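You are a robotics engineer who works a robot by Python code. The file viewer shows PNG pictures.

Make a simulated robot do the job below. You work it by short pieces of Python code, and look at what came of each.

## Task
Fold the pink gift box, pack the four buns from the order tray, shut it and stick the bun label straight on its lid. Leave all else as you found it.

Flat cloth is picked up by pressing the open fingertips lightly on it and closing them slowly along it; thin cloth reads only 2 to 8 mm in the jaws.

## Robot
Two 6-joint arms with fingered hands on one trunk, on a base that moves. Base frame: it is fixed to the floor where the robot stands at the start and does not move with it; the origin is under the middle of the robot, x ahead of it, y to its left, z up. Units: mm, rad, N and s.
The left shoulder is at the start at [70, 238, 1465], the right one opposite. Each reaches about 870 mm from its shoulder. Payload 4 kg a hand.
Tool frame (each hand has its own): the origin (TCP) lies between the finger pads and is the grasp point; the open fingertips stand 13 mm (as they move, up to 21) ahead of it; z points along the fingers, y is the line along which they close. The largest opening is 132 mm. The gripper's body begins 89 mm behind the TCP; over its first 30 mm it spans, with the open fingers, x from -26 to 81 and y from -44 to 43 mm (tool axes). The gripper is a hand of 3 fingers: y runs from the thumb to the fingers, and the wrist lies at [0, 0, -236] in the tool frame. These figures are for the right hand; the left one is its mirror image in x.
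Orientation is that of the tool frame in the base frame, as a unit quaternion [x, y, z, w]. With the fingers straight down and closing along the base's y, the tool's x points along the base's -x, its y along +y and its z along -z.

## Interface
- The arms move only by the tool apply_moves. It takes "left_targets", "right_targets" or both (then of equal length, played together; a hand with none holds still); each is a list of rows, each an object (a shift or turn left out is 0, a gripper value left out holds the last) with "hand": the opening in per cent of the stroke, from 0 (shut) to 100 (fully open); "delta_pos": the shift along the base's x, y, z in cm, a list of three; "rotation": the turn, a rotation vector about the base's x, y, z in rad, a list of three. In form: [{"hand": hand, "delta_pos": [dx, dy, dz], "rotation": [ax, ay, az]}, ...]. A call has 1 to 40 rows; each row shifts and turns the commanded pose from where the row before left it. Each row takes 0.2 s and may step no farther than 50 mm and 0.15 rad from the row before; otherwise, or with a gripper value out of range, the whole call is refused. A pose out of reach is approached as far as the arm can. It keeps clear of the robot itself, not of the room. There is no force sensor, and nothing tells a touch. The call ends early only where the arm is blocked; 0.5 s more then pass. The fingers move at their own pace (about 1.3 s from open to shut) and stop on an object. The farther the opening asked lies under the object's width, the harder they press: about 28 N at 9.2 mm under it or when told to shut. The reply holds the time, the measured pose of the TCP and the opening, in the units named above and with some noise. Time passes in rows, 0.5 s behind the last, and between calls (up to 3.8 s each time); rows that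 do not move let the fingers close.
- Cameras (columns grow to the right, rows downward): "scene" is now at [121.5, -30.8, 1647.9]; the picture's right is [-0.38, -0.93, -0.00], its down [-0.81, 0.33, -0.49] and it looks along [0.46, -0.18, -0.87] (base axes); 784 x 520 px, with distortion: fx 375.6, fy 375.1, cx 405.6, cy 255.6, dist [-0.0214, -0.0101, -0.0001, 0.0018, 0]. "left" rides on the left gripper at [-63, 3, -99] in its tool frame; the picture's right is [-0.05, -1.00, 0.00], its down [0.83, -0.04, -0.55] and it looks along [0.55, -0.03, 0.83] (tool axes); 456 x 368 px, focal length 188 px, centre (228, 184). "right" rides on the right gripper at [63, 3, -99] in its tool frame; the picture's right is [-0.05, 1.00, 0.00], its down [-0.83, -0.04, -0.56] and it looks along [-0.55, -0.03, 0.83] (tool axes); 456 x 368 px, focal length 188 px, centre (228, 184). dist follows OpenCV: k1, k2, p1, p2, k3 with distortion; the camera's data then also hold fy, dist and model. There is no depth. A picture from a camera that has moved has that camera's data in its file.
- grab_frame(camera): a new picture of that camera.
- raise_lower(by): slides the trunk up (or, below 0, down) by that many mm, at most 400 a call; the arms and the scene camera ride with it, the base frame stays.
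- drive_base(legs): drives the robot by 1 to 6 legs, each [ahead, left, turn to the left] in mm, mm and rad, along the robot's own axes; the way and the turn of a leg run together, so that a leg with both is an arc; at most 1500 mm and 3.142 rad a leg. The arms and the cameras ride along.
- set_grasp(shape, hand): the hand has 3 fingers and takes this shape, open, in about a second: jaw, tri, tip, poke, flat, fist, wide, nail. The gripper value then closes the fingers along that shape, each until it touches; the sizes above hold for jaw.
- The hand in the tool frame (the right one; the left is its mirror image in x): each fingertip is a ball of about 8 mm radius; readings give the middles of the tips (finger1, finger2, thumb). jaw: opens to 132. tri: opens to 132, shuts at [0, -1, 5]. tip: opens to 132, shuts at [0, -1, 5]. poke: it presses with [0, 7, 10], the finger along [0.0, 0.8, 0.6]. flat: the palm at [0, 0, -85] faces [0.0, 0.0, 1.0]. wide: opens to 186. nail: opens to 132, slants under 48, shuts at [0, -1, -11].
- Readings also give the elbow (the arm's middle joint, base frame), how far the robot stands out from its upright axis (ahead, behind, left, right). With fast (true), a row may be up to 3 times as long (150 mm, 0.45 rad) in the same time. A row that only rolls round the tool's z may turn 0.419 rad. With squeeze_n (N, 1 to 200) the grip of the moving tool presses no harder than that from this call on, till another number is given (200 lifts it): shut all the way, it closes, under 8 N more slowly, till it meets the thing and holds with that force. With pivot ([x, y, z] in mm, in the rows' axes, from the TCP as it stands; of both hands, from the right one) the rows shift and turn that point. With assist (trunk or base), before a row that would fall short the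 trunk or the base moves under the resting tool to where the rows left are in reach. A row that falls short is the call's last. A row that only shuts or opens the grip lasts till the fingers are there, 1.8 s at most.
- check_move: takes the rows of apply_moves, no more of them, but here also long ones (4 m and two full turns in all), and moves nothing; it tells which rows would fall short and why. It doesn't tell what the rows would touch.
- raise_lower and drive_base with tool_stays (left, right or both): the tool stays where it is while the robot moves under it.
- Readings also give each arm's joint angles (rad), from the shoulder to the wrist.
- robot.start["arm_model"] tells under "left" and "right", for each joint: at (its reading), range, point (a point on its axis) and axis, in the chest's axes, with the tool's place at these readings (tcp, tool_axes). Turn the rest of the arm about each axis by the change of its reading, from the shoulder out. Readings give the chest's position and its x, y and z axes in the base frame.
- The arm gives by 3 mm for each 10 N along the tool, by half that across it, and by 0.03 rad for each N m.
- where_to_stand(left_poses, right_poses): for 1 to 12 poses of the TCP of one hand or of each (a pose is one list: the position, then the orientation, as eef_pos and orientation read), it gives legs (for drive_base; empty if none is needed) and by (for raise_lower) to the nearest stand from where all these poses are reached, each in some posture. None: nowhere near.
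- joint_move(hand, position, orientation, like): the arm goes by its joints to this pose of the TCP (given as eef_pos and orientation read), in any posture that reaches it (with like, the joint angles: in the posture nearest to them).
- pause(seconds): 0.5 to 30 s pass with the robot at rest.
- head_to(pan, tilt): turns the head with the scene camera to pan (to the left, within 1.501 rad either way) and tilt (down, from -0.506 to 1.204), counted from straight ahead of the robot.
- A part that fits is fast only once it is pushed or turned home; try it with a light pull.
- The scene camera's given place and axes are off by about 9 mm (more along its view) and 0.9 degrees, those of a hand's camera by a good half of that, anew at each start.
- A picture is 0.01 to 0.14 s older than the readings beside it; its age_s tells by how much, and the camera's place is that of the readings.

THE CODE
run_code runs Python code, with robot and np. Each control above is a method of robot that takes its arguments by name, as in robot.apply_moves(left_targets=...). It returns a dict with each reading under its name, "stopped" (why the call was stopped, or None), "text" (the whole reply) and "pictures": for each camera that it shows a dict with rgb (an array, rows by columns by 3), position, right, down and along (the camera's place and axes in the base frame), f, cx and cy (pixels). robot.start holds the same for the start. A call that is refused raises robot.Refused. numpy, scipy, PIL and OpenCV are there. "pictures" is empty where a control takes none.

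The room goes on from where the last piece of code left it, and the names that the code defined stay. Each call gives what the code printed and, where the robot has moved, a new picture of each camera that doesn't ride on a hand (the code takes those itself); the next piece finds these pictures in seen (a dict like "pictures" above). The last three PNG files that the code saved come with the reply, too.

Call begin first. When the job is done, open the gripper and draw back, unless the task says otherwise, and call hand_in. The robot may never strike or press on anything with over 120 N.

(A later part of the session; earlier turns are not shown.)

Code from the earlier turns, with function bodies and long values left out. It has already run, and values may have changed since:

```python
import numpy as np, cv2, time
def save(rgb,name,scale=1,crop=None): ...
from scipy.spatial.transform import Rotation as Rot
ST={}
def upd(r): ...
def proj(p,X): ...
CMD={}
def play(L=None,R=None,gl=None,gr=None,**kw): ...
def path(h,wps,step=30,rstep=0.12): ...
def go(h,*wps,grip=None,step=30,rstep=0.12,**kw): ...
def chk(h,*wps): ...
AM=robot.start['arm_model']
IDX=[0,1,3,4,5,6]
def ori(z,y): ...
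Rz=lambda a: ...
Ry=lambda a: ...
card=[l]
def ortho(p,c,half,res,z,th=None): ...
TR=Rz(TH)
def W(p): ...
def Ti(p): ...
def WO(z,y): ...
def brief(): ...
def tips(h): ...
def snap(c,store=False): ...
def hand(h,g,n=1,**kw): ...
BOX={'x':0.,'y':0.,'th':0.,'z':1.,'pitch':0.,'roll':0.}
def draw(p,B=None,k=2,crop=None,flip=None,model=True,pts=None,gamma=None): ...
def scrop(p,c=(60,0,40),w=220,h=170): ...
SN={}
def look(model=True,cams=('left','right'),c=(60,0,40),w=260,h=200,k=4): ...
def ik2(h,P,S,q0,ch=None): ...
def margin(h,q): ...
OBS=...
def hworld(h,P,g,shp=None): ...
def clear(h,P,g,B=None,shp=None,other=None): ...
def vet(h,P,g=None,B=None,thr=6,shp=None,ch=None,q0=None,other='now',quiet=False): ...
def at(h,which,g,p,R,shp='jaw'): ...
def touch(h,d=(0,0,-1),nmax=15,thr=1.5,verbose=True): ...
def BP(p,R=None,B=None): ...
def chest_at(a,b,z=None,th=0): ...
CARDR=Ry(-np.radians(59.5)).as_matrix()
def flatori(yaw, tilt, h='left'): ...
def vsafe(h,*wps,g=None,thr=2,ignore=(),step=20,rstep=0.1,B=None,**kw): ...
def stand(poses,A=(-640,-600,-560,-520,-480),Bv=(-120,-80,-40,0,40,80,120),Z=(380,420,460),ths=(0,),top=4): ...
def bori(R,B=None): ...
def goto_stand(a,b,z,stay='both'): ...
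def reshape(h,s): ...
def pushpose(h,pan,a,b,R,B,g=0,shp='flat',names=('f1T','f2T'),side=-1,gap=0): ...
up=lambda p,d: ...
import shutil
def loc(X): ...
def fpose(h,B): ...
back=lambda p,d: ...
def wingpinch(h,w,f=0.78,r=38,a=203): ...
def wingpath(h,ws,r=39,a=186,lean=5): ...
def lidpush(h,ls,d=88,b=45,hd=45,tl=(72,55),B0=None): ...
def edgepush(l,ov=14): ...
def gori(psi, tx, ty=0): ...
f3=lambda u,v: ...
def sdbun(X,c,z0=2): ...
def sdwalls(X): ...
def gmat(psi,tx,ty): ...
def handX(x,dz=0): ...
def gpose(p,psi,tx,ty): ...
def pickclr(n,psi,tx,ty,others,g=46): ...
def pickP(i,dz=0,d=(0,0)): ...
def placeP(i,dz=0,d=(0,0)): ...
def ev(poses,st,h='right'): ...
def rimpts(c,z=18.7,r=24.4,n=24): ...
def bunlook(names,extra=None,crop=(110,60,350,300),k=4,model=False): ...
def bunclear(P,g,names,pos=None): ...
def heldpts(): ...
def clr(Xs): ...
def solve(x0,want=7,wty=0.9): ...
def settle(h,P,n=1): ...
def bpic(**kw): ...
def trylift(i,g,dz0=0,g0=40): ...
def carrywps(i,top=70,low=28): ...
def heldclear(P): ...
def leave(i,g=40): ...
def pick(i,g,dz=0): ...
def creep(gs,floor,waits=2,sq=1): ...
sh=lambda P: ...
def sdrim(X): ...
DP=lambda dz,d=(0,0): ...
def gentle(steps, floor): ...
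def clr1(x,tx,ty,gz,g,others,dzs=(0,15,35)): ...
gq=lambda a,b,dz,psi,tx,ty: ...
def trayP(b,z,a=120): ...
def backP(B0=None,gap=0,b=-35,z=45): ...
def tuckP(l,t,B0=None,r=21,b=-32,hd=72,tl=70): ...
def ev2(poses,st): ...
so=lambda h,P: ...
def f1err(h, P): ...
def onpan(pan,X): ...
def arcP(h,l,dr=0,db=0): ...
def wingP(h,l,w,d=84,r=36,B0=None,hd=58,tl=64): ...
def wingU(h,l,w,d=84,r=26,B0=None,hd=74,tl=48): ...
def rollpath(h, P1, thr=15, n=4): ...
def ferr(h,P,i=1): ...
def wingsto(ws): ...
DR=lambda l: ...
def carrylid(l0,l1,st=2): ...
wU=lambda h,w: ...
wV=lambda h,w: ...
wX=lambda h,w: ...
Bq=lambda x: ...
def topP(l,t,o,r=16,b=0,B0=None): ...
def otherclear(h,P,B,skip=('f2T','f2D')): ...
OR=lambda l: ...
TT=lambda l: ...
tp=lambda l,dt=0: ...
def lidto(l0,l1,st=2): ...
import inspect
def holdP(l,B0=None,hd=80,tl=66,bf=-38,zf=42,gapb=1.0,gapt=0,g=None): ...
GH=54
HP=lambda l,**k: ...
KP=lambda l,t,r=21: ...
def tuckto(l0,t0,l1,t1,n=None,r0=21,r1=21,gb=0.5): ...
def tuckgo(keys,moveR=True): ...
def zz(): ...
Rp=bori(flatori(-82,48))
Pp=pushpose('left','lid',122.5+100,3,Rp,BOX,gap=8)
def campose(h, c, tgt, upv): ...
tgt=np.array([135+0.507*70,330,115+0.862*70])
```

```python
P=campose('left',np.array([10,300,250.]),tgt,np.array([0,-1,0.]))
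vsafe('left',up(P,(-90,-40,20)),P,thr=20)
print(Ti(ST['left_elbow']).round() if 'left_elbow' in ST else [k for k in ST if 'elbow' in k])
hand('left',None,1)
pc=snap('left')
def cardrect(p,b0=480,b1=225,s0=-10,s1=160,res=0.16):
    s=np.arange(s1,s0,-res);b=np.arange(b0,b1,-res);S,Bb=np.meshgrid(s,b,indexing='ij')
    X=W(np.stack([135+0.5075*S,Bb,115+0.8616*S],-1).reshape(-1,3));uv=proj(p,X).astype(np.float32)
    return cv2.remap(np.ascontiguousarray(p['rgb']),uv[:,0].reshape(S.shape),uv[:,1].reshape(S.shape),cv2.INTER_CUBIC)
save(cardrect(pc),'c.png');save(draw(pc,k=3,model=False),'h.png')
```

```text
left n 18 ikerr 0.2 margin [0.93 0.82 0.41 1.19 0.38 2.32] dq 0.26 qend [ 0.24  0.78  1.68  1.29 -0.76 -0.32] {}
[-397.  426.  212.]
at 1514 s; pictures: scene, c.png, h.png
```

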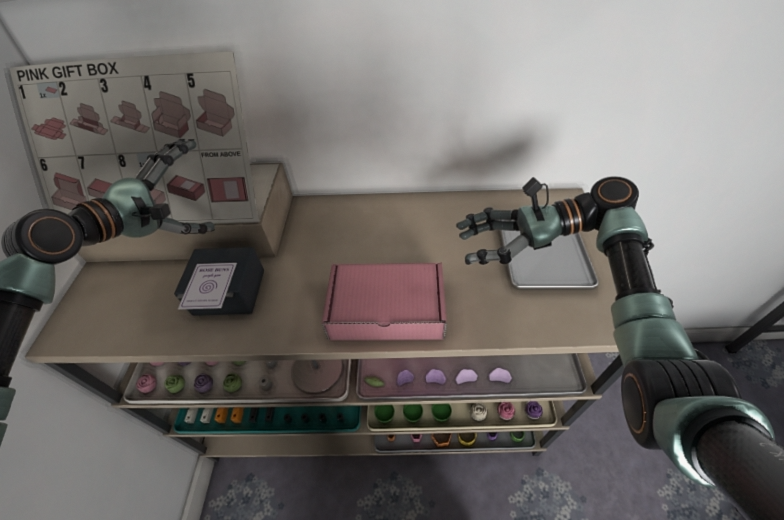

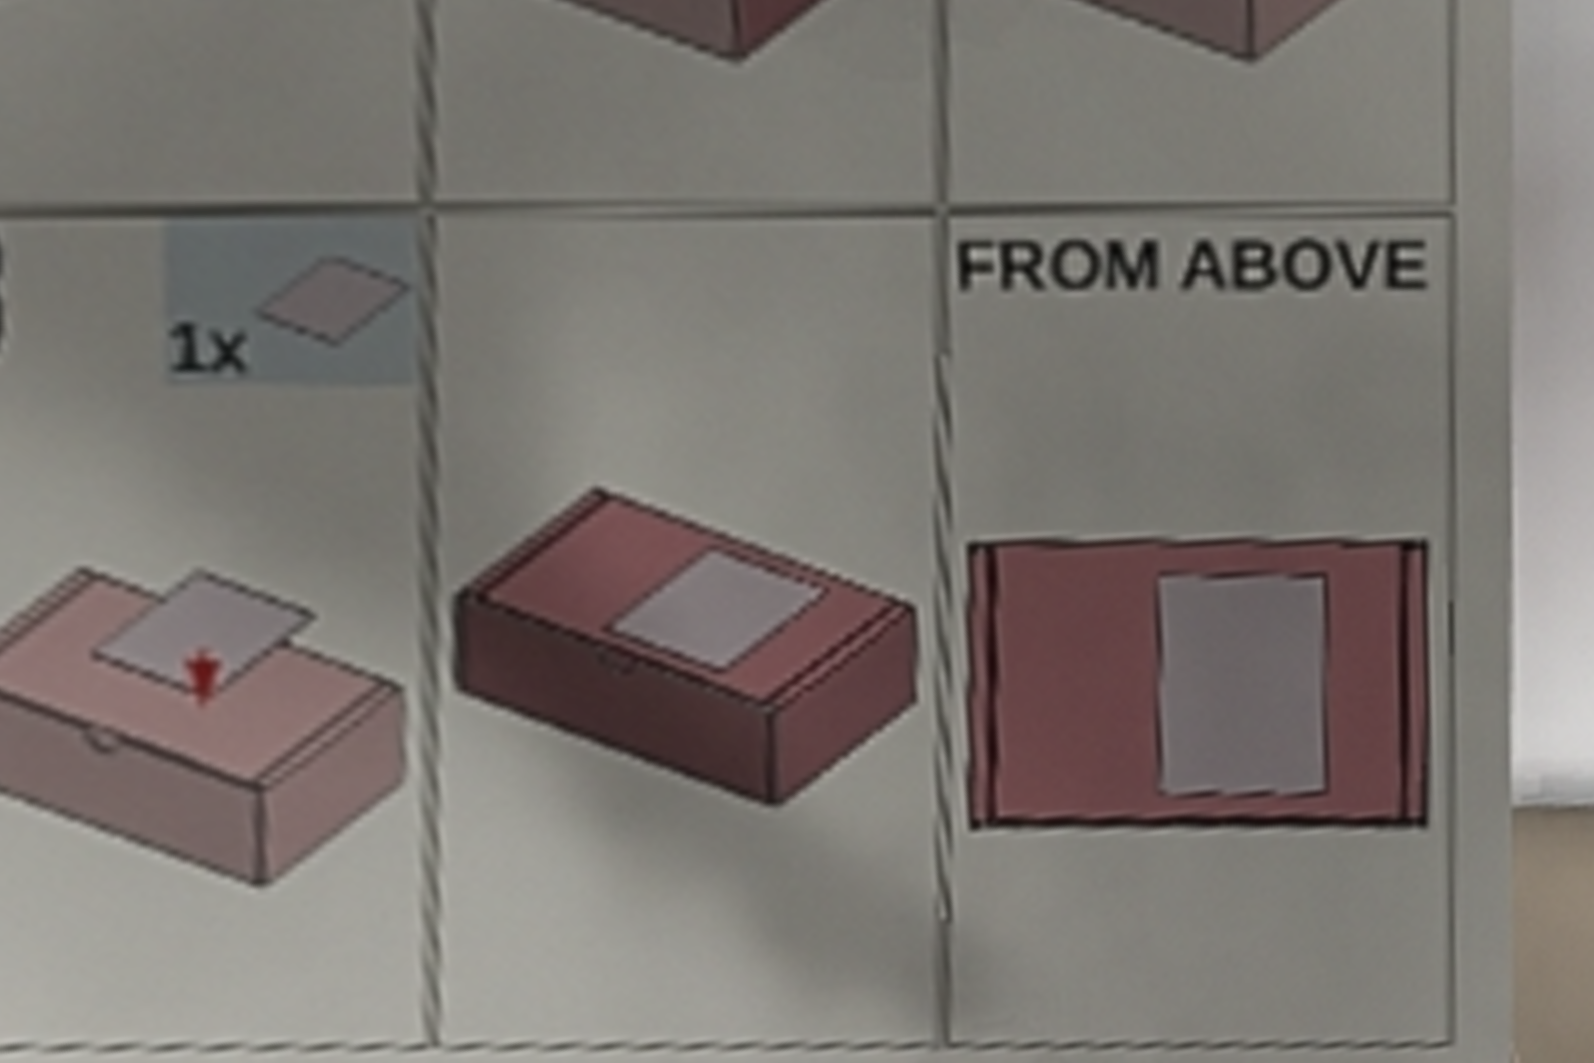

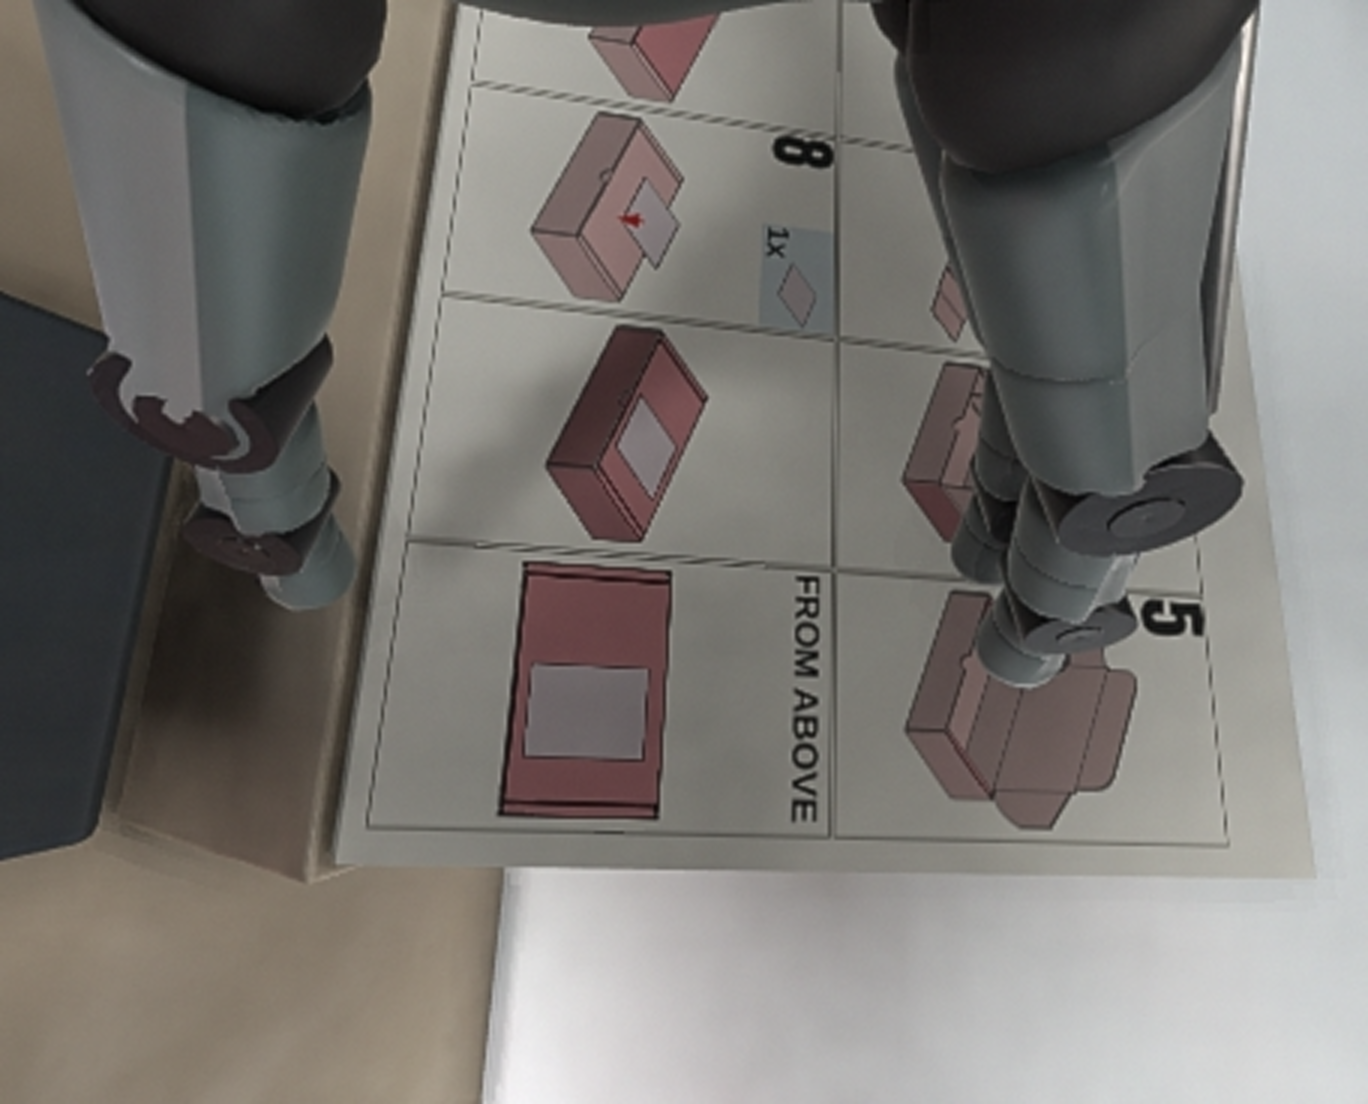

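```python
shutil.copy('c.png','card_label.png')
P1=campose('left',np.array([-70,270,260.]),[-5,311,74],np.array([0,-1,-0.2]))
print(Ti(P1[0]).round(),ev([P1],(-545,-44,421,0),'left'))
vsafe('left',up(CMD['left'],(-70,0,20)),P1,thr=20)
hand('left',None,1)
pl1=snap('left');ps1=snap('scene')
save(draw(pl1,k=3,model=False),'h.png')
save(np.hstack([ortho(p_,W([0,311,0])[:2],(100,80),0.2,924) for p_ in (pl1,ps1)]),'o.png')
brief()
```

```text
[-32. 292. 151.] (0.35, 4, 0)
left n 13 ikerr 0.1 margin [1.   1.04 0.52 1.42 0.38 2.75] dq 0.2 qend [ 0.28  0.86  1.9   1.23 -1.62  0.24] {}
l [-32.7 292.9 149.8] z [ 0.3  -0.37 -0.88] y [ 0.94 -0.05  0.34] w 131.1 err [-1.1  1.1 -1.5] 0.007 j [ 0.27  0.88  1.91  1.25 -1.61  0.25]
r [  30.5 -156.4  129. ] z [-0.06  0.96 -0.28] y [ 0.97 -0.01 -0.24] w 71.3 err [-1.2  0.2  3. ] 0.012 j [ 0.62  0.2   1.08  1.46 -1.77  0.34]
at 1517 s; pictures: scene, card_label.png, h.png, o.png
```

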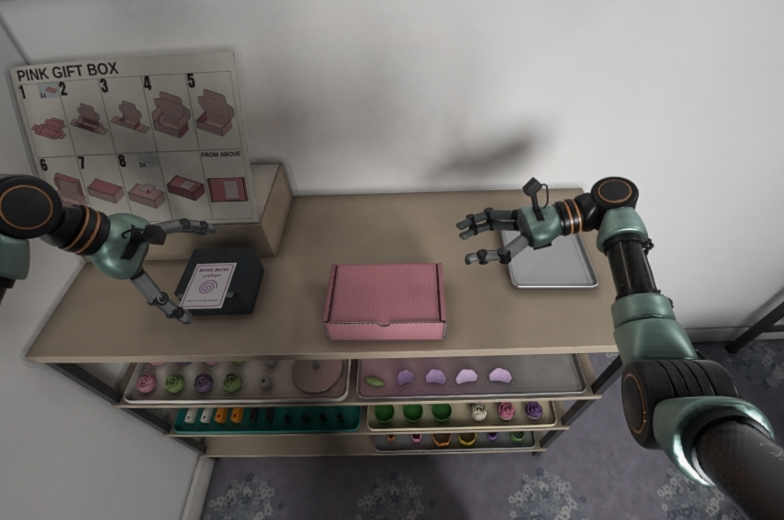

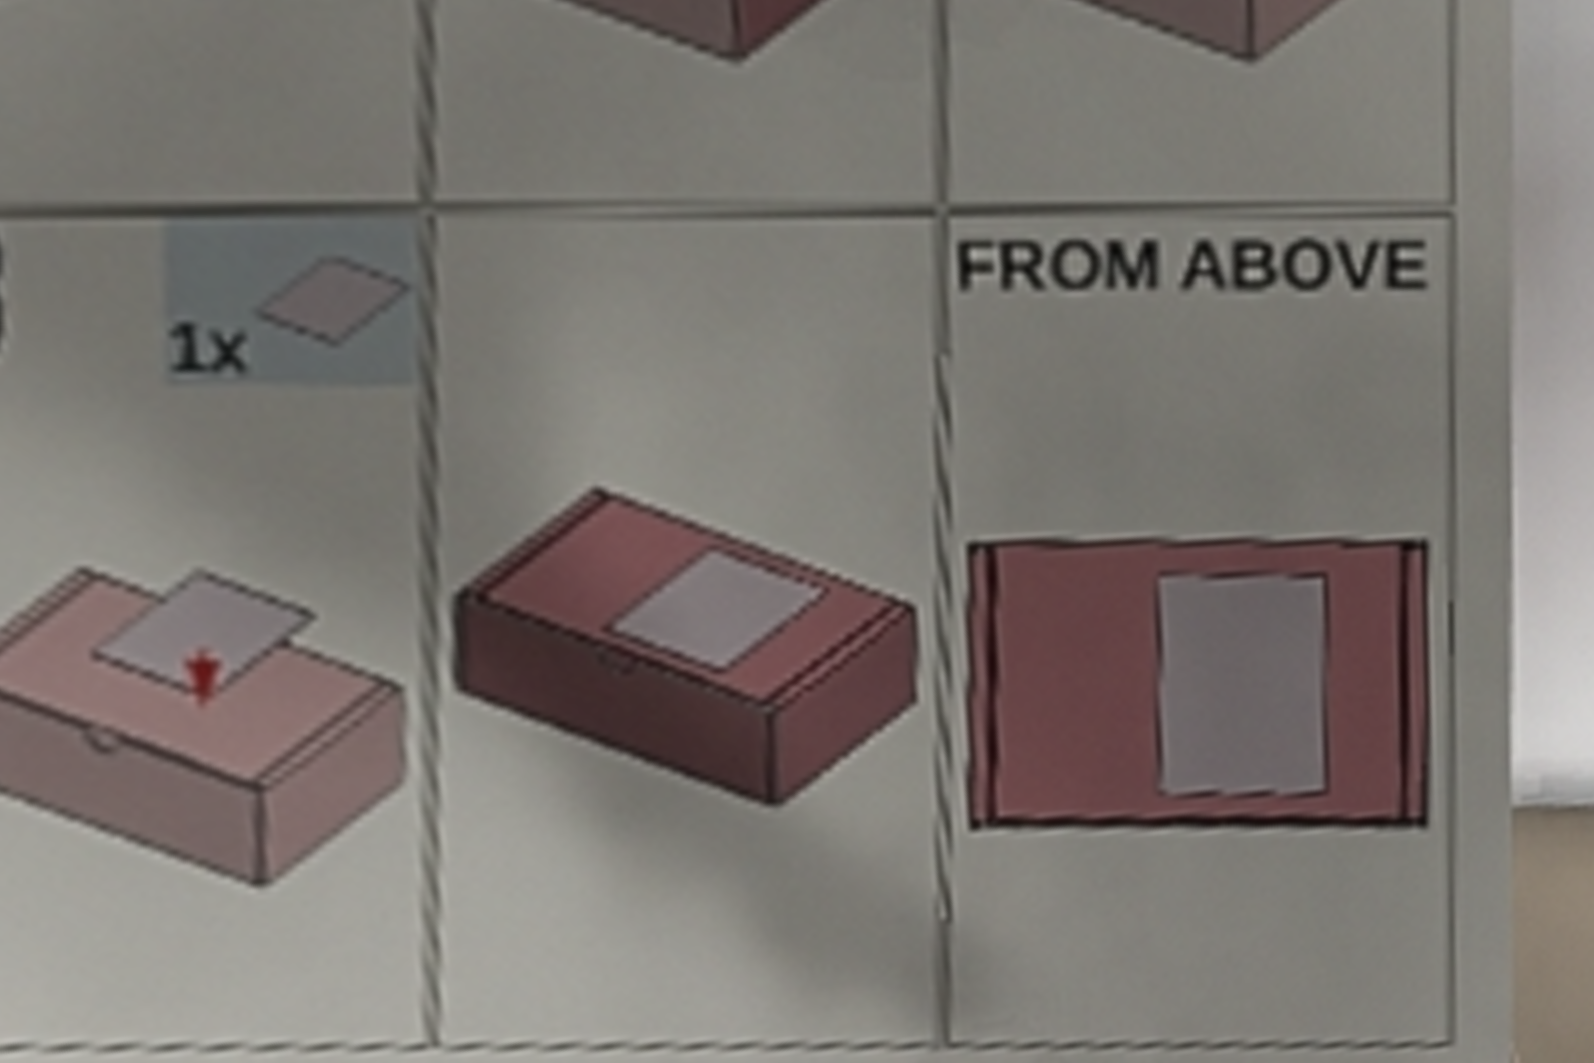

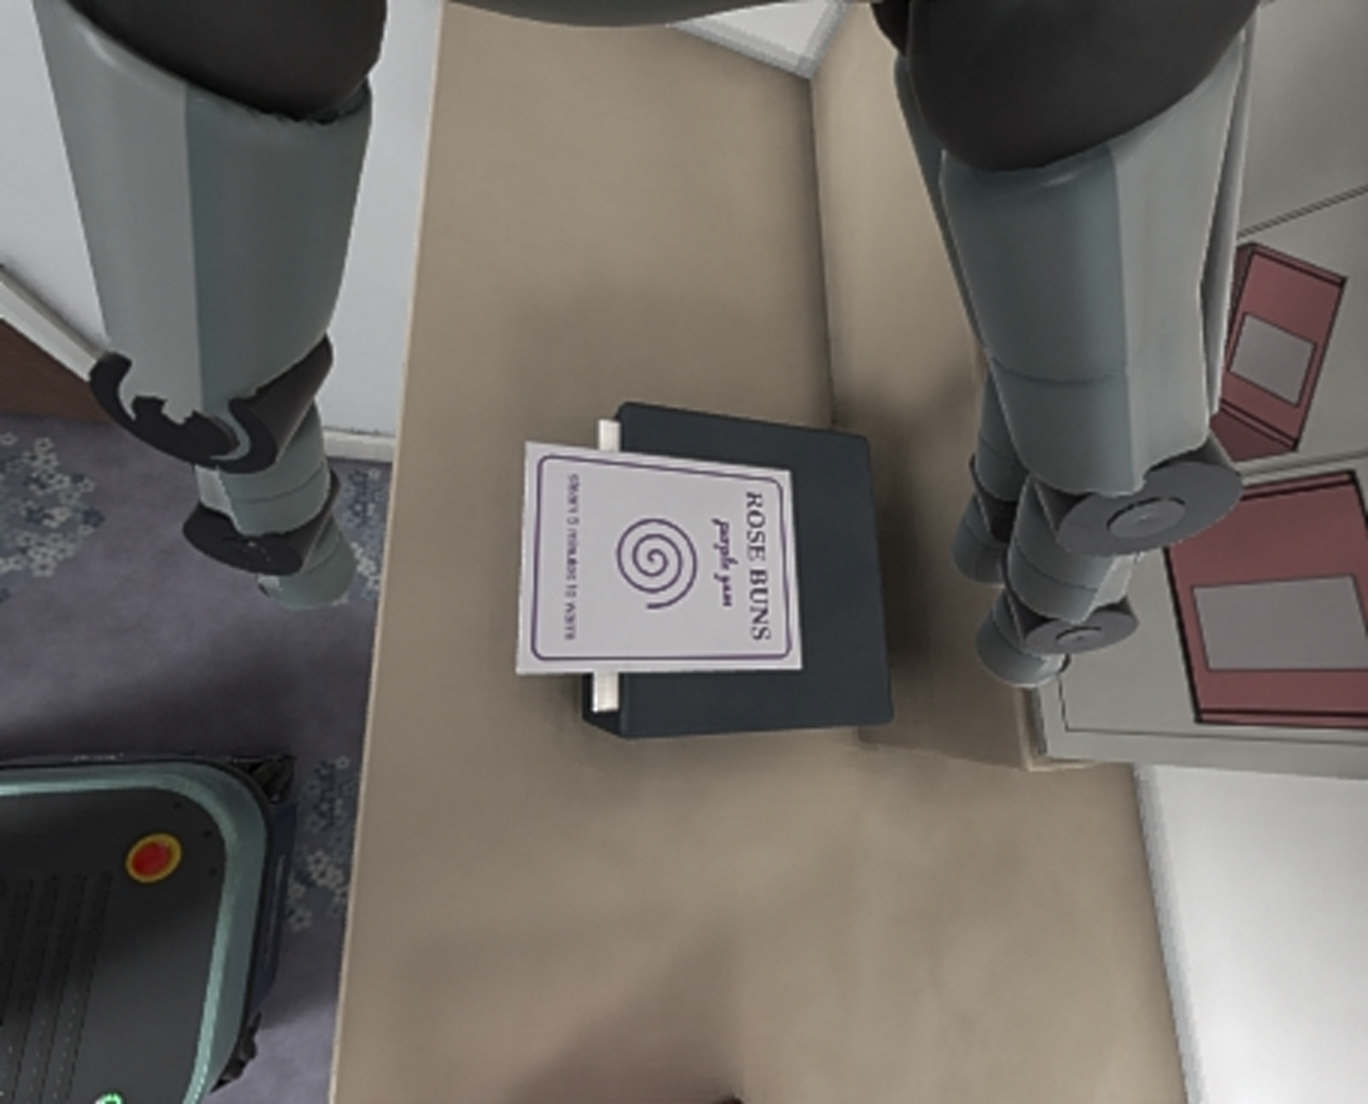

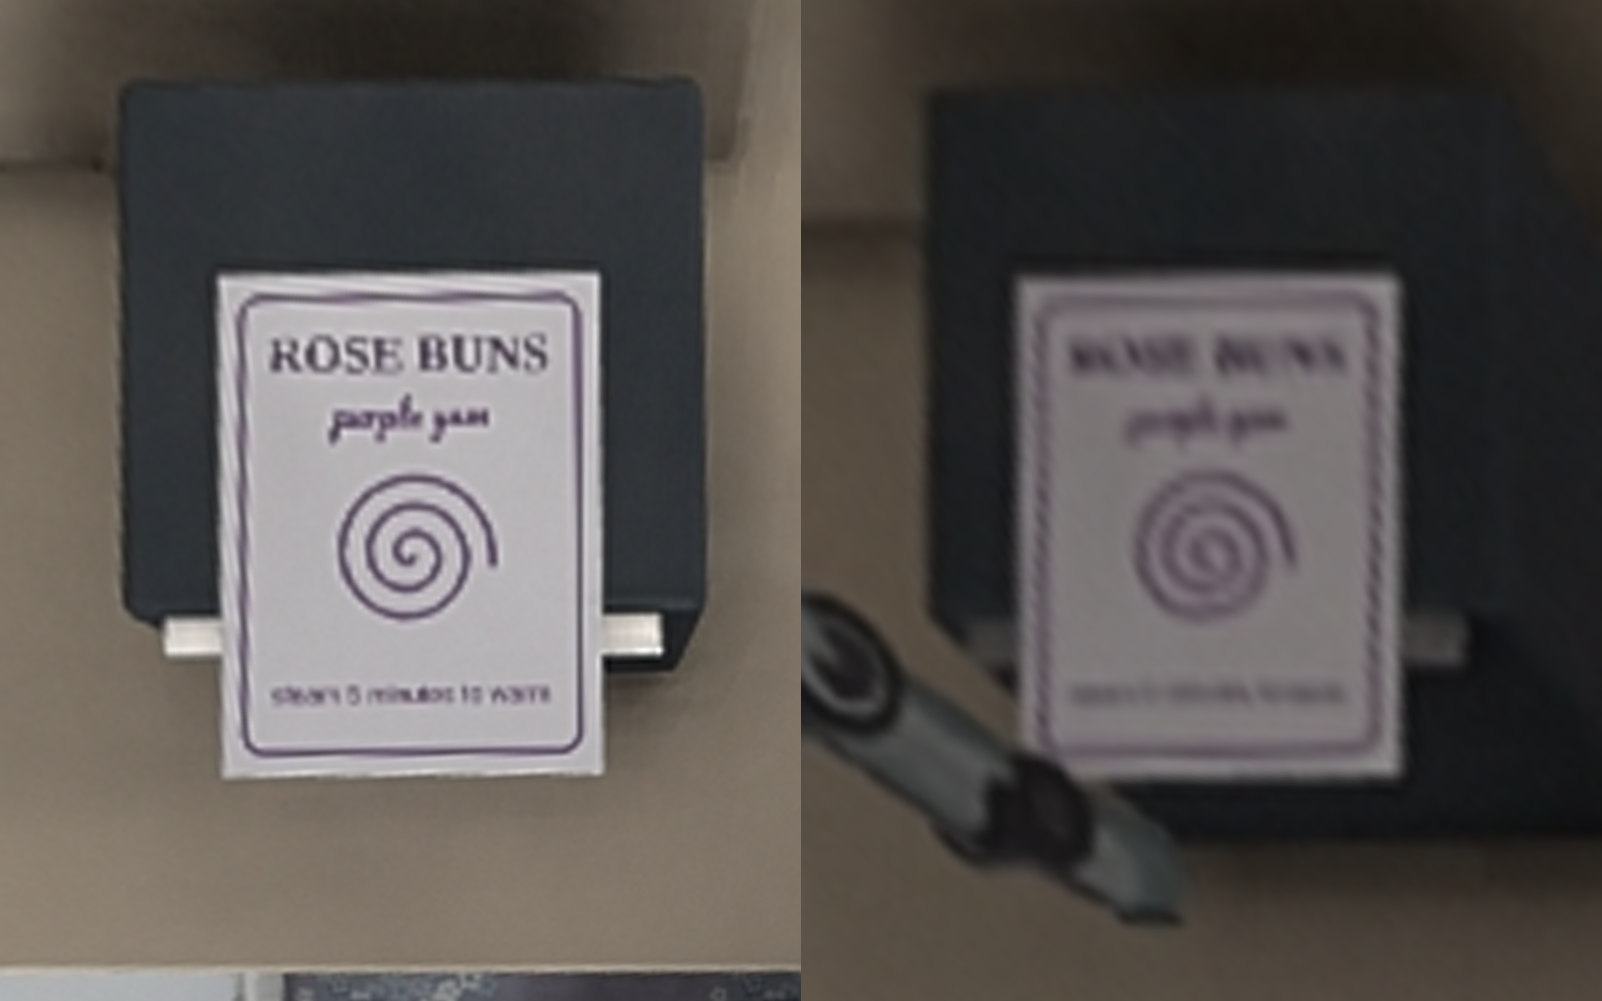

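```python
OBS['bar']=([-31.5,257,66],[-22,359,74.5])
LAB=dict(c=np.array([-4.7,308.7,74.2]),yaw=0.4)
def labgrip(phi,e=11,s=0):
    # tool pose in the label frame (x toward the text's top, z up); thumb ball under the label e mm from its front edge
    d=np.array([np.cos(np.radians(phi)),np.sin(np.radians(phi)),0]);R=ori(d,[0,0,1])
    return (np.array([-50.5+e,s,0.5])-d*4.5,R)
def inlab(G,c,RL): return (W(np.array(c,float)+RL.apply(G[0])),TR*RL*G[1])
def labplace(tau,B=None,dz=0,zl=60.8):
    B=B or BOX;RL=Rz(np.radians(B['th']))*Ry(np.radians(tau));far=np.array([B['x'],B['y'],0])+Rz(np.radians(B['th'])).apply([50.5,-20.5,zl+dz])
    return far-RL.apply([50.5,0,0]),RL
BOX.update(lid=91)
for phi,s in ((0,0),(-15,0),(-30,10)):
  G=labgrip(phi,11,s)
  for tau in (14,18,22,26):
    P=inlab(G,*labplace(tau));c=clear('left',P,6,shp='jaw')
    print(phi,tau,Ti(P[0]).round(),sorted([(round(v[0],1),k,v[1]) for k,v in c.items()])[:3])
  P=inlab(G,LAB['c'],Rz(np.radians(0.4)))
  print(' grasp',sorted([(round(v[0],1),k,v[1]) for k,v in clear('left',P,20,shp='jaw').items()])[:4])
```

```text
0 14 [-60. -25.  84.] [(-5.2, 'F', 'thM'), (-2.2, 'lid', 'thD'), (-2.1, 'tuck', 'thD')]
0 18 [-58. -25.  90.] [(2.3, 'F', 'thM'), (3.6, 'lid', 'thM'), (3.6, 'tuck', 'thM')]
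0 22 [-55. -25.  97.] [(9.9, 'F', 'thM'), (10.6, 'lid', 'thM'), (10.6, 'tuck', 'thM')]
0 26 [-53. -25. 103.] [(17.3, 'F', 'thM'), (18.0, 'lid', 'thM'), (18.0, 'tuck', 'thM')]
 grasp [(10.3, 'bar', 'thT'), (10.6, 'label', 'thT'), (14.7, 'disp', 'thT'), (16.7, 'table', 'thM')]
-15 14 [-59. -24.  84.] [(-5.7, 'F', 'thM'), (-2.6, 'lid', 'thM'), (-2.6, 'tuck', 'thM')]
-15 18 [-58. -24.  90.] [(2.0, 'F', 'thM'), (3.0, 'lid', 'thM'), (3.0, 'tuck', 'thM')]
-15 22 [-55. -24.  97.] [(9.1, 'F', 'thM'), (10.1, 'lid', 'thM'), (10.1, 'tuck', 'thM')]
-15 26 [-53. -24. 103.] [(16.6, 'F', 'thM'), (17.6, 'lid', 'thM'), (17.6, 'tuck', 'thM')]
 grasp [(10.3, 'bar', 'thT'), (10.6, 'label', 'thT'), (14.7, 'disp', 'thT'), (16.7, 'table', 'thM')]
-30 14 [-59. -13.  84.] [(-4.9, 'lid', 'thM'), (-4.9, 'tuck', 'thM'), (-2.7, 'F', 'thM')]
-30 18 [-57. -13.  90.] [(1.4, 'F', 'thM'), (1.5, 'lid', 'thM'), (1.5, 'tuck', 'thM')]
-30 22 [-55. -13.  96.] [(7.9, 'F', 'thM'), (8.8, 'lid', 'thM'), (8.8, 'tuck', 'thM')]
-30 26 [-52. -13. 102.] [(15.1, 'F', 'thM'), (15.6, 'lid', 'thM'), (15.6, 'tuck', 'thM')]
 grasp [(10.3, 'bar', 'thT'), (10.6, 'label', 'thT'), (14.7, 'disp', 'thT'), (16.7, 'table', 'thM')]
at 1517 s; pictures: none, as the robot has not moved
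```

```python
def pinP(hd=100,tl=68,a=43,b=-20.5,z=3,B=None):
    B=B or BOX;R=bori(flatori(hd,tl),B)
    return at('right','ff',0,BP([a,b,60.8+8+z],B=B),R,'flat')
for phi in (-10,-20,-30):
    G=labgrip(phi,11.5,0);Pg=inlab(G,LAB['c'],Rz(np.radians(0.4)));Pp=inlab(G,*labplace(20))
    print(phi,'grasp now',ev([Pg,back(Pg,50),up(Pg,(0,0,40))],(-545,-44,421,0),'left'),[ (st,ev([Pg,back(Pg,50),up(Pg,(-40,0,40))],st,'left')) for st in ((-650,-44,421,0),(-720,-44,380,0),(-720,-100,380,0))])
    for hd in (90,105):
        print('  ',hd,stand([('left',Pp),('left',up(Pp,(-40,0,0))),('right',pinP(hd))],A=(-760,-700,-640,-580),Bv=(-360,-300,-260,-220,-180,-140,-100),Z=(300,360,420),ths=(0,0.25),top=3))
```

```text
-10 grasp now (0.46, 0, 0) [((-650, -44, 421, 0), (0.66, 1, 0)), ((-720, -44, 380, 0), (0.61, 1, 0)), ((-720, -100, 380, 0), (0.19, 3, 0))]
   90 [(-2.98, -580, -100, 300, 0.25), (-3.0, -580, -100, 360, 0.25), (-3.02, -580, -100, 300, 0)]
   105 [(-2.98, -580, -100, 300, 0.25), (-3.0, -580, -100, 360, 0.25), (-3.02, -580, -100, 300, 0)]
-20 grasp now (0.47, 0, 0) [((-650, -44, 421, 0), (0.02, 3, 0)), ((-720, -44, 380, 0), (0.52, 3, 0)), ((-720, -100, 380, 0), (0.31, 3, 0))]
   90 [(-0.12, -700, -220, 360, 0.25), (-0.13, -580, -140, 420, 0), (-0.13, -760, -100, 360, 0)]
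   105 [(-0.12, -700, -220, 360, 0.25), (-0.13, -580, -140, 420, 0), (-0.13, -760, -100, 360, 0)]
-30 grasp now (0.54, 0, 0) [((-650, -44, 421, 0), (0.21, 3, 0)), ((-720, -44, 380, 0), (0.51, 3, 0)), ((-720, -100, 380, 0), (0.41, 3, 0))]
   90 [(0.4, -640, -260, 300, 0.25), (0.34, -640, -260, 360, 0.25), (0.31, -640, -300, 300, 0.25)]
   105 [(0.31, -580, -300, 300, 0.25), (0.29, -580, -260, 300, 0.25), (0.27, -580, -260, 360, 0.25)]
at 1517 s; pictures: none, as the robot has not moved
```

```python
import time
t0=time.time()
for phi in (-15,-25):
    G=labgrip(phi,11.5,0);Pp=inlab(G,*labplace(20))
    for th in (0,0.25):
      for a in (-580,-660):
        row=[]
        for b in (-140,-180,-220,-260,-300):
            st=(a,b-th*400,360,th);row.append((ev([Pp,up(Pp,(-40,0,0))],st,'left')[:2],ev([pinP(95)],st,'right')[:2]))
        print(phi,th,a,row)
print(time.time()-t0)
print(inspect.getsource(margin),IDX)
```

```text
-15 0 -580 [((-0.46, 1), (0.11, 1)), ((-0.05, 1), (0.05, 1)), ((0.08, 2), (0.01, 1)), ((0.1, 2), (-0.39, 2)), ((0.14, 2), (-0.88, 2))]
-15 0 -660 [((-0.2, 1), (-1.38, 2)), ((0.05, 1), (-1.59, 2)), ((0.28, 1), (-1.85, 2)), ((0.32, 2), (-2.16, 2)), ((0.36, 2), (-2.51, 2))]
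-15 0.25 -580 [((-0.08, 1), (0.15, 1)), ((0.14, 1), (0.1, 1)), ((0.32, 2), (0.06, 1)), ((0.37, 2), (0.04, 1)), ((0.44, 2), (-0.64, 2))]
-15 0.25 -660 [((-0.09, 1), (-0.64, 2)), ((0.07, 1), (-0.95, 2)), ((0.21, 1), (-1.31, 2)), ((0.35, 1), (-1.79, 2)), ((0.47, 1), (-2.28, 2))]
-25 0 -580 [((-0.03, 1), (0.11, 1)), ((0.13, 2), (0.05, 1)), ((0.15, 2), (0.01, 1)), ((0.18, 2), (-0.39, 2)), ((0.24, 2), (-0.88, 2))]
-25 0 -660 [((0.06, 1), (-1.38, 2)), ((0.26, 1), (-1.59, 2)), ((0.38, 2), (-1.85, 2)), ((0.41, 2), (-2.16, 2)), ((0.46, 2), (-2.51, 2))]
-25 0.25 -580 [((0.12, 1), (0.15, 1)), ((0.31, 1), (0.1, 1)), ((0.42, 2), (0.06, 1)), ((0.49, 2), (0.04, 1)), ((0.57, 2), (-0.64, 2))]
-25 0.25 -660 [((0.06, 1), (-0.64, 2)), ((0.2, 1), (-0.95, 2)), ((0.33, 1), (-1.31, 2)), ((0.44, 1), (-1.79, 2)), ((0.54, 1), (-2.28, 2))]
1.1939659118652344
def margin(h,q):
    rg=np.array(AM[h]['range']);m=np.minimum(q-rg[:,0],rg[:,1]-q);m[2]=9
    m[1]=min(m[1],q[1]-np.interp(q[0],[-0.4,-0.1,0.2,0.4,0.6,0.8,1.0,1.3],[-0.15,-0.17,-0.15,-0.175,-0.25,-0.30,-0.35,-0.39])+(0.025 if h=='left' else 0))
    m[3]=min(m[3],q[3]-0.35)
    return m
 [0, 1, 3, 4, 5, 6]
at 1517 s; pictures: none, as the robot has not moved
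```

```python
G=labgrip(-25,11,0);Pg=inlab(G,LAB['c'],Rz(np.radians(0.4)))
hand('left',24,1)
Pa=up(Pg,(-38,0,0))
print(ev([Pg,Pa],(-545,-44,421,0),'left'))
P2=up(Pg,(-70,0,70))
m=vet('left',path('left',[P2,Pa],20,0.1),thr=25)
print(chk('left',P2,Pa))
```

```text
(0.54, 0, 0)
left n 17 ikerr 76.8 margin [ 0.08  0.9   0.33  0.05  0.63 -0.54] dq 1.8 qend [-0.64  0.88  1.8  -2.82 -0.52  3.54] {'table': (22.1, 'thM', 16), 'label': (23.9, 'f2T', 16)}
left hand would fall short: row 1, 2 (row 1: the arm can't take that pose from this posture; short by 74.0 mm and 0.995 rad; another posture of the arm reaches the last pose; with assist the robot looks for a place from which the rows are in reach)
left fingertips at the last pose, as now bent (base frame): [[458.0, -12.0, 947.0], [470.0, 9.0, 947.0], [463.0, -1.0, 900.0]]
at 1520 s; pictures: scene
```

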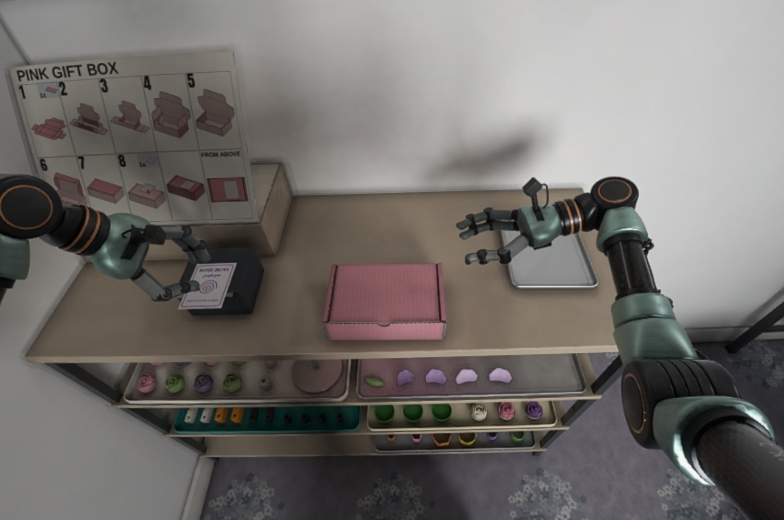

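```python
Pp=inlab(G,*labplace(20))
print(np.round(AM['left']['range'],2))
for st in ((-545,-44,421,0),(-600,-44,360,0),(-640,-100,330,0),(-600,-170,360,0),(-600,-170,300,0)):
    ch=chest_at(*st)
    for nm,P in(('grasp',Pg),('pre',Pa),('place',Pp)):
        out=[]
        for q0 in([0.2,0.5,0,1.8,1.2,-0.8,0.],[0.2,0.5,0,1.8,-1.8,0.8,3.],[0.2,0.5,0,1.8,2.4,-0.8,-1.2]):
            q,e,_=ik2('left',*P,np.array(q0),ch)
            if e<3: out.append(tuple(q[IDX].round(2)))
        print(st,nm,[list(map(float,o)) for o in set(out)])
```

```text
[[-1.15  2.97]
 [-0.4   2.57]
 [ 0.    0.  ]
 [ 0.03  2.51]
 [-2.86  2.86]
 [-2.01  2.01]
 [-3.    3.  ]]
(-545, -44, 421, 0) grasp [[-0.46, 0.78, 1.72, 3.11, -0.47, -2.43], [-0.46, 0.78, 1.72, -0.03, 0.47, 0.71]]
(-545, -44, 421, 0) pre [[-0.61, 0.87, 1.79, 0.26, 0.51, 0.45], [-0.61, 0.86, 1.8, -2.88, -0.51, 3.59], [-0.61, 0.87, 1.8, 3.4, -0.51, -2.69]]
(-545, -44, 421, 0) place [[-0.47, -0.75, 2.14, -2.62, 0.87, 1.97], [-0.47, -0.75, 2.14, 0.52, -0.87, -1.17]]
(-600, -44, 360, 0) grasp [[-0.31, 0.84, 1.78, -0.22, 0.32, 1.01], [-0.31, 0.84, 1.78, 2.92, -0.32, -2.13]]
(-600, -44, 360, 0) pre [[-0.5, 0.99, 1.87, 0.38, 0.35, 0.47], [-0.5, 0.99, 1.87, -2.76, -0.35, 3.61], [-0.5, 0.99, 1.87, 3.52, -0.35, -2.67]]
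(-600, -44, 360, 0) place [[-0.22, -0.75, 2.14, -2.86, 0.98, 2.22], [-0.22, -0.75, 2.14, 0.28, -0.98, -0.92]]
(-640, -100, 330, 0) grasp [[-0.16, 0.92, 1.61, 2.79, -0.42, -1.9], [-0.16, 0.92, 1.61, 2.79, -0.41, -1.9], [-0.16, 0.92, 1.61, -0.36, 0.42, 1.24]]
(-640, -100, 330, 0) pre [[-0.37, 1.09, 1.72, 0.25, 0.41, 0.75], [-0.37, 1.09, 1.72, 3.39, -0.41, -2.39]]
(-640, -100, 330, 0) place [[0.01, -0.36, 2.13, 0.33, -1.07, -0.51], [0.01, -0.36, 2.13, -2.82, 1.07, 2.63]]
(-600, -170, 360, 0) grasp [[-0.28, 1.04, 1.43, 3.15, -0.64, -2.17], [-0.28, 1.04, 1.43, 0.0, 0.64, 0.97], [-0.28, 1.04, 1.43, 3.14, -0.64, -2.17]]
(-600, -170, 360, 0) pre [[-0.53, 1.2, 1.53, 3.58, -0.7, -2.49], [-0.53, 1.2, 1.53, 0.44, 0.7, 0.65]]
(-600, -170, 360, 0) place [[-0.14, 0.04, 2.22, -2.57, 0.92, 2.82], [-0.14, 0.04, 2.22, 0.57, -0.93, -0.32], [-0.14, 0.04, 2.22, 0.57, -0.92, -0.32]]
(-600, -170, 300, 0) grasp [[-0.51, 1.38, 1.59, 0.64, 0.64, 0.62], [-0.51, 1.38, 1.59, 3.78, -0.64, -2.52]]
(-600, -170, 300, 0) pre []
(-600, -170, 300, 0) place [[-0.03, 0.05, 2.33, -2.63, 1.11, 2.95], [-0.03, 0.05, 2.33, 0.51, -1.11, -0.19]]
at 1520 s; pictures: none, as the robot has not moved
```

```python
for phi in (-25,-35,-45):
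  G_=labgrip(phi,11,0);Pg_=inlab(G_,LAB['c'],Rz(np.radians(0.4)))
  for a in (-560,-620):
    for z in (250,320,400):
      row=[]
      for b in (-40,20,80):
        ch=chest_at(a,b,z,0);q,e,pts=ik2('left',*Pg_,np.array([0.0,0.4,0,2,1.0,-0.6,-0.3]),ch)
        row.append((b,[float(x) for x in q[[0,1,3,4,5,6]].round(2)],round(e)))
      print(phi,a,z,row)
print({k:v for k,v in ST.items() if 'stand' in k or 'trunk' in k or 'out' in k})
```

```text
-25 -560 250 [(-40, [-0.79, 1.78, 2.11, 1.69, 0.85, -0.32], 37), (20, [-0.71, 1.68, 2.26, 1.81, 0.72, -0.54], 8), (80, [-0.36, 0.81, 2.34, 0.27, -0.23, 0.48], 0)]
-25 -560 320 [(-40, [-0.62, 1.26, 1.99, 1.08, 0.44, -0.04], 0), (20, [-0.48, 0.92, 2.1, 0.7, 0.12, 0.09], 0), (80, [-0.39, 0.56, 2.18, 1.24, -0.18, -0.71], 0)]
-25 -560 400 [(-40, [-0.43, 0.81, 1.77, -0.04, 0.4, 0.75], 0), (20, [-0.41, 0.62, 1.87, 2.68, -0.3, -2.13], 0), (80, [-0.38, 0.39, 1.94, 2.04, -0.29, -1.69], 0)]
-25 -620 250 [(-40, [-0.32, 1.23, 1.98, 0.91, 0.16, 0.22], 0), (20, [-0.19, 0.9, 2.09, 1.06, -0.14, -0.17], 0), (80, [-0.11, 0.55, 2.17, 0.87, -0.41, -0.24], 0)]
-25 -620 320 [(-40, [-0.25, 0.9, 1.84, 2.77, -0.23, -1.92], 0), (20, [-0.21, 0.69, 1.94, 1.84, -0.21, -1.16], 0), (80, [-0.17, 0.43, 2.01, 1.26, -0.34, -0.79], 0)]
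-25 -620 400 [(-40, [-0.19, 0.67, 1.61, 2.58, -0.43, -1.95], 0), (20, [-0.19, 0.51, 1.72, 2.23, -0.36, -1.74], 0), (80, [-0.18, 0.32, 1.79, 1.82, -0.36, -1.5], 0)]
-35 -560 250 [(-40, [-0.52, 1.4, 1.97, 0.97, 0.45, 0.19], 36), (20, [-0.66, 1.65, 2.13, 1.43, 0.6, -0.16], 13), (80, [-0.35, 1.0, 2.24, 1.71, -0.07, -0.8], 0)]
-35 -560 320 [(-40, [-0.53, 1.24, 1.86, 3.58, -0.51, -2.55], 0), (20, [-0.43, 1.0, 1.99, 3.07, -0.31, -2.21], 0), (80, [-0.35, 0.71, 2.08, 2.04, -0.28, -1.37], 0)]
-35 -560 400 [(-40, [-0.35, 0.84, 1.64, 2.84, -0.62, -2.11], 0), (20, [-0.34, 0.69, 1.76, 2.58, -0.51, -1.96], 0), (80, [-0.32, 0.5, 1.85, 2.18, -0.47, -1.73], 0)]
-35 -620 250 [(-40, [-0.22, 1.17, 1.84, 2.99, -0.37, -1.88], 0), (20, [-0.14, 0.96, 1.97, 2.2, -0.3, -1.24], 0), (80, [-0.07, 0.68, 2.06, 1.49, -0.42, -0.72], 0)]
-35 -620 320 [(-40, [-0.16, 0.91, 1.69, 2.61, -0.51, -1.74], 0), (20, [-0.14, 0.75, 1.82, 2.22, -0.44, -1.47], 0), (80, [-0.12, 0.54, 1.91, 1.74, -0.46, -1.16], 0)]
-35 -620 400 [(-40, [-0.1, 0.69, 1.47, 2.49, -0.69, -1.85], 0), (20, [-0.12, 0.57, 1.6, 2.27, -0.6, -1.73], 0), (80, [-0.12, 0.41, 1.69, 1.99, -0.56, -1.59], 0)]
-45 -560 250 [(-40, [-0.65, 1.68, 1.82, 3.97, -0.79, -2.64], 19), (20, [-0.57, 1.57, 2.0, 3.91, -0.58, -2.67], 1), (80, [-0.28, 1.04, 2.12, 2.48, -0.32, -1.5], 0)]
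-45 -560 320 [(-40, [-0.36, 1.13, 1.71, 3.02, -0.7, -2.04], 0), (20, [-0.32, 0.98, 1.85, 2.75, -0.56, -1.87], 0), (80, [-0.27, 0.77, 1.96, 2.26, -0.51, -1.52], 0)]
-45 -560 400 [(-40, [-0.22, 0.82, 1.48, 2.65, -0.88, -1.93], 0), (20, [-0.24, 0.71, 1.63, 2.48, -0.76, -1.85], 0), (80, [-0.24, 0.56, 1.74, 2.22, -0.69, -1.71], 0)]
-45 -620 250 [(-40, [-0.05, 1.05, 1.67, 2.62, -0.69, -1.57], 0), (20, [-0.03, 0.92, 1.82, 2.32, -0.59, -1.36], 0), (80, [0.01, 0.72, 1.93, 1.89, -0.6, -1.06], 0)]
-45 -620 320 [(-40, [-0.03, 0.86, 1.52, 2.48, -0.81, -1.64], 0), (20, [-0.04, 0.75, 1.67, 2.28, -0.71, -1.51], 0), (80, [-0.03, 0.59, 1.78, 1.98, -0.68, -1.33], 0)]
-45 -620 400 [(-40, [0.04, 0.69, 1.29, 2.39, -0.97, -1.79], 0), (20, [-0.01, 0.59, 1.44, 2.26, -0.86, -1.72], 0), (80, [-0.02, 0.46, 1.56, 2.06, -0.79, -1.62], 0)]
{'trunk travel left (down, up)': [-716.0, 224.0], 'stands out': [656.0, 264.0, 561.0, 382.0], 'left hand out of reach, approached as far as the arm can': "row 1 (row 1: the arm would meet the robot's body; short by 23.0 mm and 0.0 rad)", "left joints allow a turn about the tool's z of": [3.142, -2.618], "right joints allow a turn about the tool's z of": [2.618, -3.316]}
at 1520 s; pictures: none, as the robot has not moved
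```

```python
G=labgrip(-35,11.5,0);Pg=inlab(G,LAB['c'],Rz(np.radians(0.4)));Pa=up(Pg,(-36,0,0));Pp=inlab(G,*labplace(20))
vsafe('right',up(CMD['right'],(-60,-40,70)),thr=15)
reshape('right','flat')
PR=(W([-140,-170,170]),flatori(70,60))
def hori(hd,pit):
    d=np.array([np.cos(np.radians(hd)),np.sin(np.radians(hd)),0]);p=np.radians(pit)
    return WO(d*np.cos(p)-[0,0,np.sin(p)],d*np.sin(p)+[0,0,np.cos(p)])
PL=(W([-105,290,150]),hori(-50,35))
for st in ((-545,-44,421,0),(-620,0,350,0)): print(ev([PR],st),ev([PL],st,'left'))
vsafe('right',PR,thr=20)
vsafe('left',PL,thr=20)
brief()
```

```text
right n 6 ikerr 0.0 margin [1.62 0.47 0.78 1.16 0.23 2.41] dq 0.08 qend [ 0.47  0.37  1.47  1.7  -1.76  0.6 ] {}
(0.2, 2, 0) (0.04, 2, 54)
(0.43, 2, 0) (0.48, 2, 0)
right n 18 ikerr 0.0 margin [1.04 0.57 0.21 1.17 0.25 2.29] dq 0.08 qend [-0.11  0.65  2.3   1.43 -1.23 -0.71] {}
left n 9 ikerr 58.5 margin [0.85 1.08 0.46 0.98 0.54 2.13] dq 0.29 qend [-0.26  1.27  1.92  1.88 -0.8  -0.88] {}
Traceback (most recent call last):
  File "code320", line 11, in <module>
    vsafe('left',PL,thr=20)
    ~~~~~^^^^^^^^^^^^^^^^^^
  File "code63", line 8, in vsafe
    return safe(h,*wps,grip=g,step=step,rstep=rstep,**kw)
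  File "code58", line 6, in safe
    if not t.startswith('every'): raise Fail(h+' '+t[:400])
                                  ^^^^^^^^^^^^^^^^^^^^^^^^^
Fail: left left hand would fall short: row 1 (row 1: the arm can't take that pose from this posture; short by 49.0 mm and 0.576 rad; the last pose is in reach with the trunk moved by 150.0 mm; with assist the robot looks for a place from which the rows are in reach)
left fingertips at the last pose, as now bent (base frame): [[439.0, -39.0, 1016.0], [459.0, -25.0, 1016.0], [433.0, -8.0, 978.0]]
at 1528 s; pictures: scene
```

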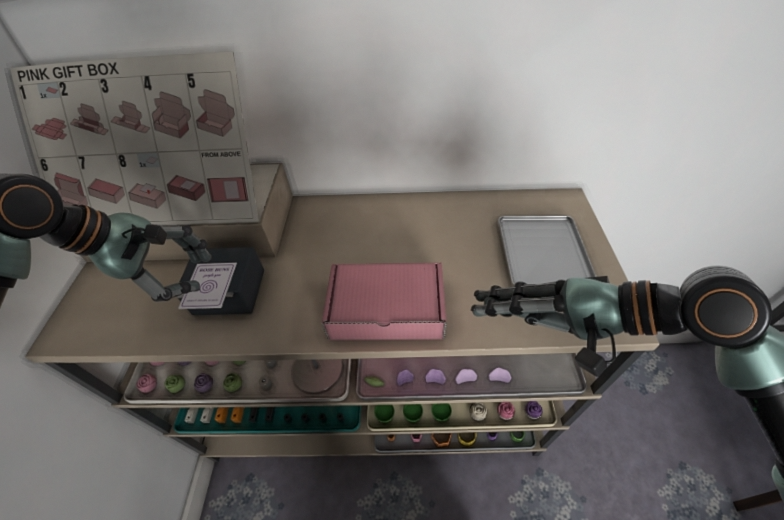

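```python
print(ev([CMD['left']],(-620,0,421,0),'left'),ev([CMD['left']],(-620,0,350,0),'left'))
goto_stand(-620,0,355,'both')
print(ST['stands out'])
m=vet('left',path('left',[PL,up(Pa,(-15,0,15)),Pa,Pg],20,0.1),thr=25)
print(chk('left',PL,up(Pa,(-15,0,15)),Pa,Pg)[:300])
brief()
```

```text
(0.17, 4, 0) (0.03, 4, 0)
chest [-617.    0.  421.] [-104.3, -258.0, -0.105]
chest [-618.    0.  359.]
[638.0, 257.0, 453.0, 519.0]
left n 20 ikerr 7.6 margin [ 0.56  0.81  0.47 -0.94  0.12  0.4 ] dq 0.66 qend [-0.16  0.74  1.69  2.42 -0.51 -1.71] {'table': (14.8, 'thM', 19), 'label': (14.1, 'thT', 19), 'disp': (14.1, 'thT', 19), 'bar': (12.5, 'thT', 19)}
left hand would fall short: row 2, 3 (row 2: the arm can't take that pose from this posture; short by 64.0 mm and 0.681 rad; another posture of the arm reaches the last pose; with assist the robot looks for a place from which the rows are in reach)
left fingertips at the last pose, as now bent (base
l [-30.4 291.8 149.7] z [ 0.3  -0.37 -0.88] y [ 0.94 -0.05  0.34] w 32.7 err [0. 0. 0.] 0.0 j [ 0.67  0.49  1.7   0.92 -1.96  0.18]
r [-138.8 -169.2  172.5] z [ 0.3   0.81 -0.51] y [0.17 0.48 0.86] w 0.0 err [0. 0. 0.] 0.0 j [ 0.24  0.69  2.1   1.56 -1.39 -0.65]
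at 1535 s; pictures: scene
```

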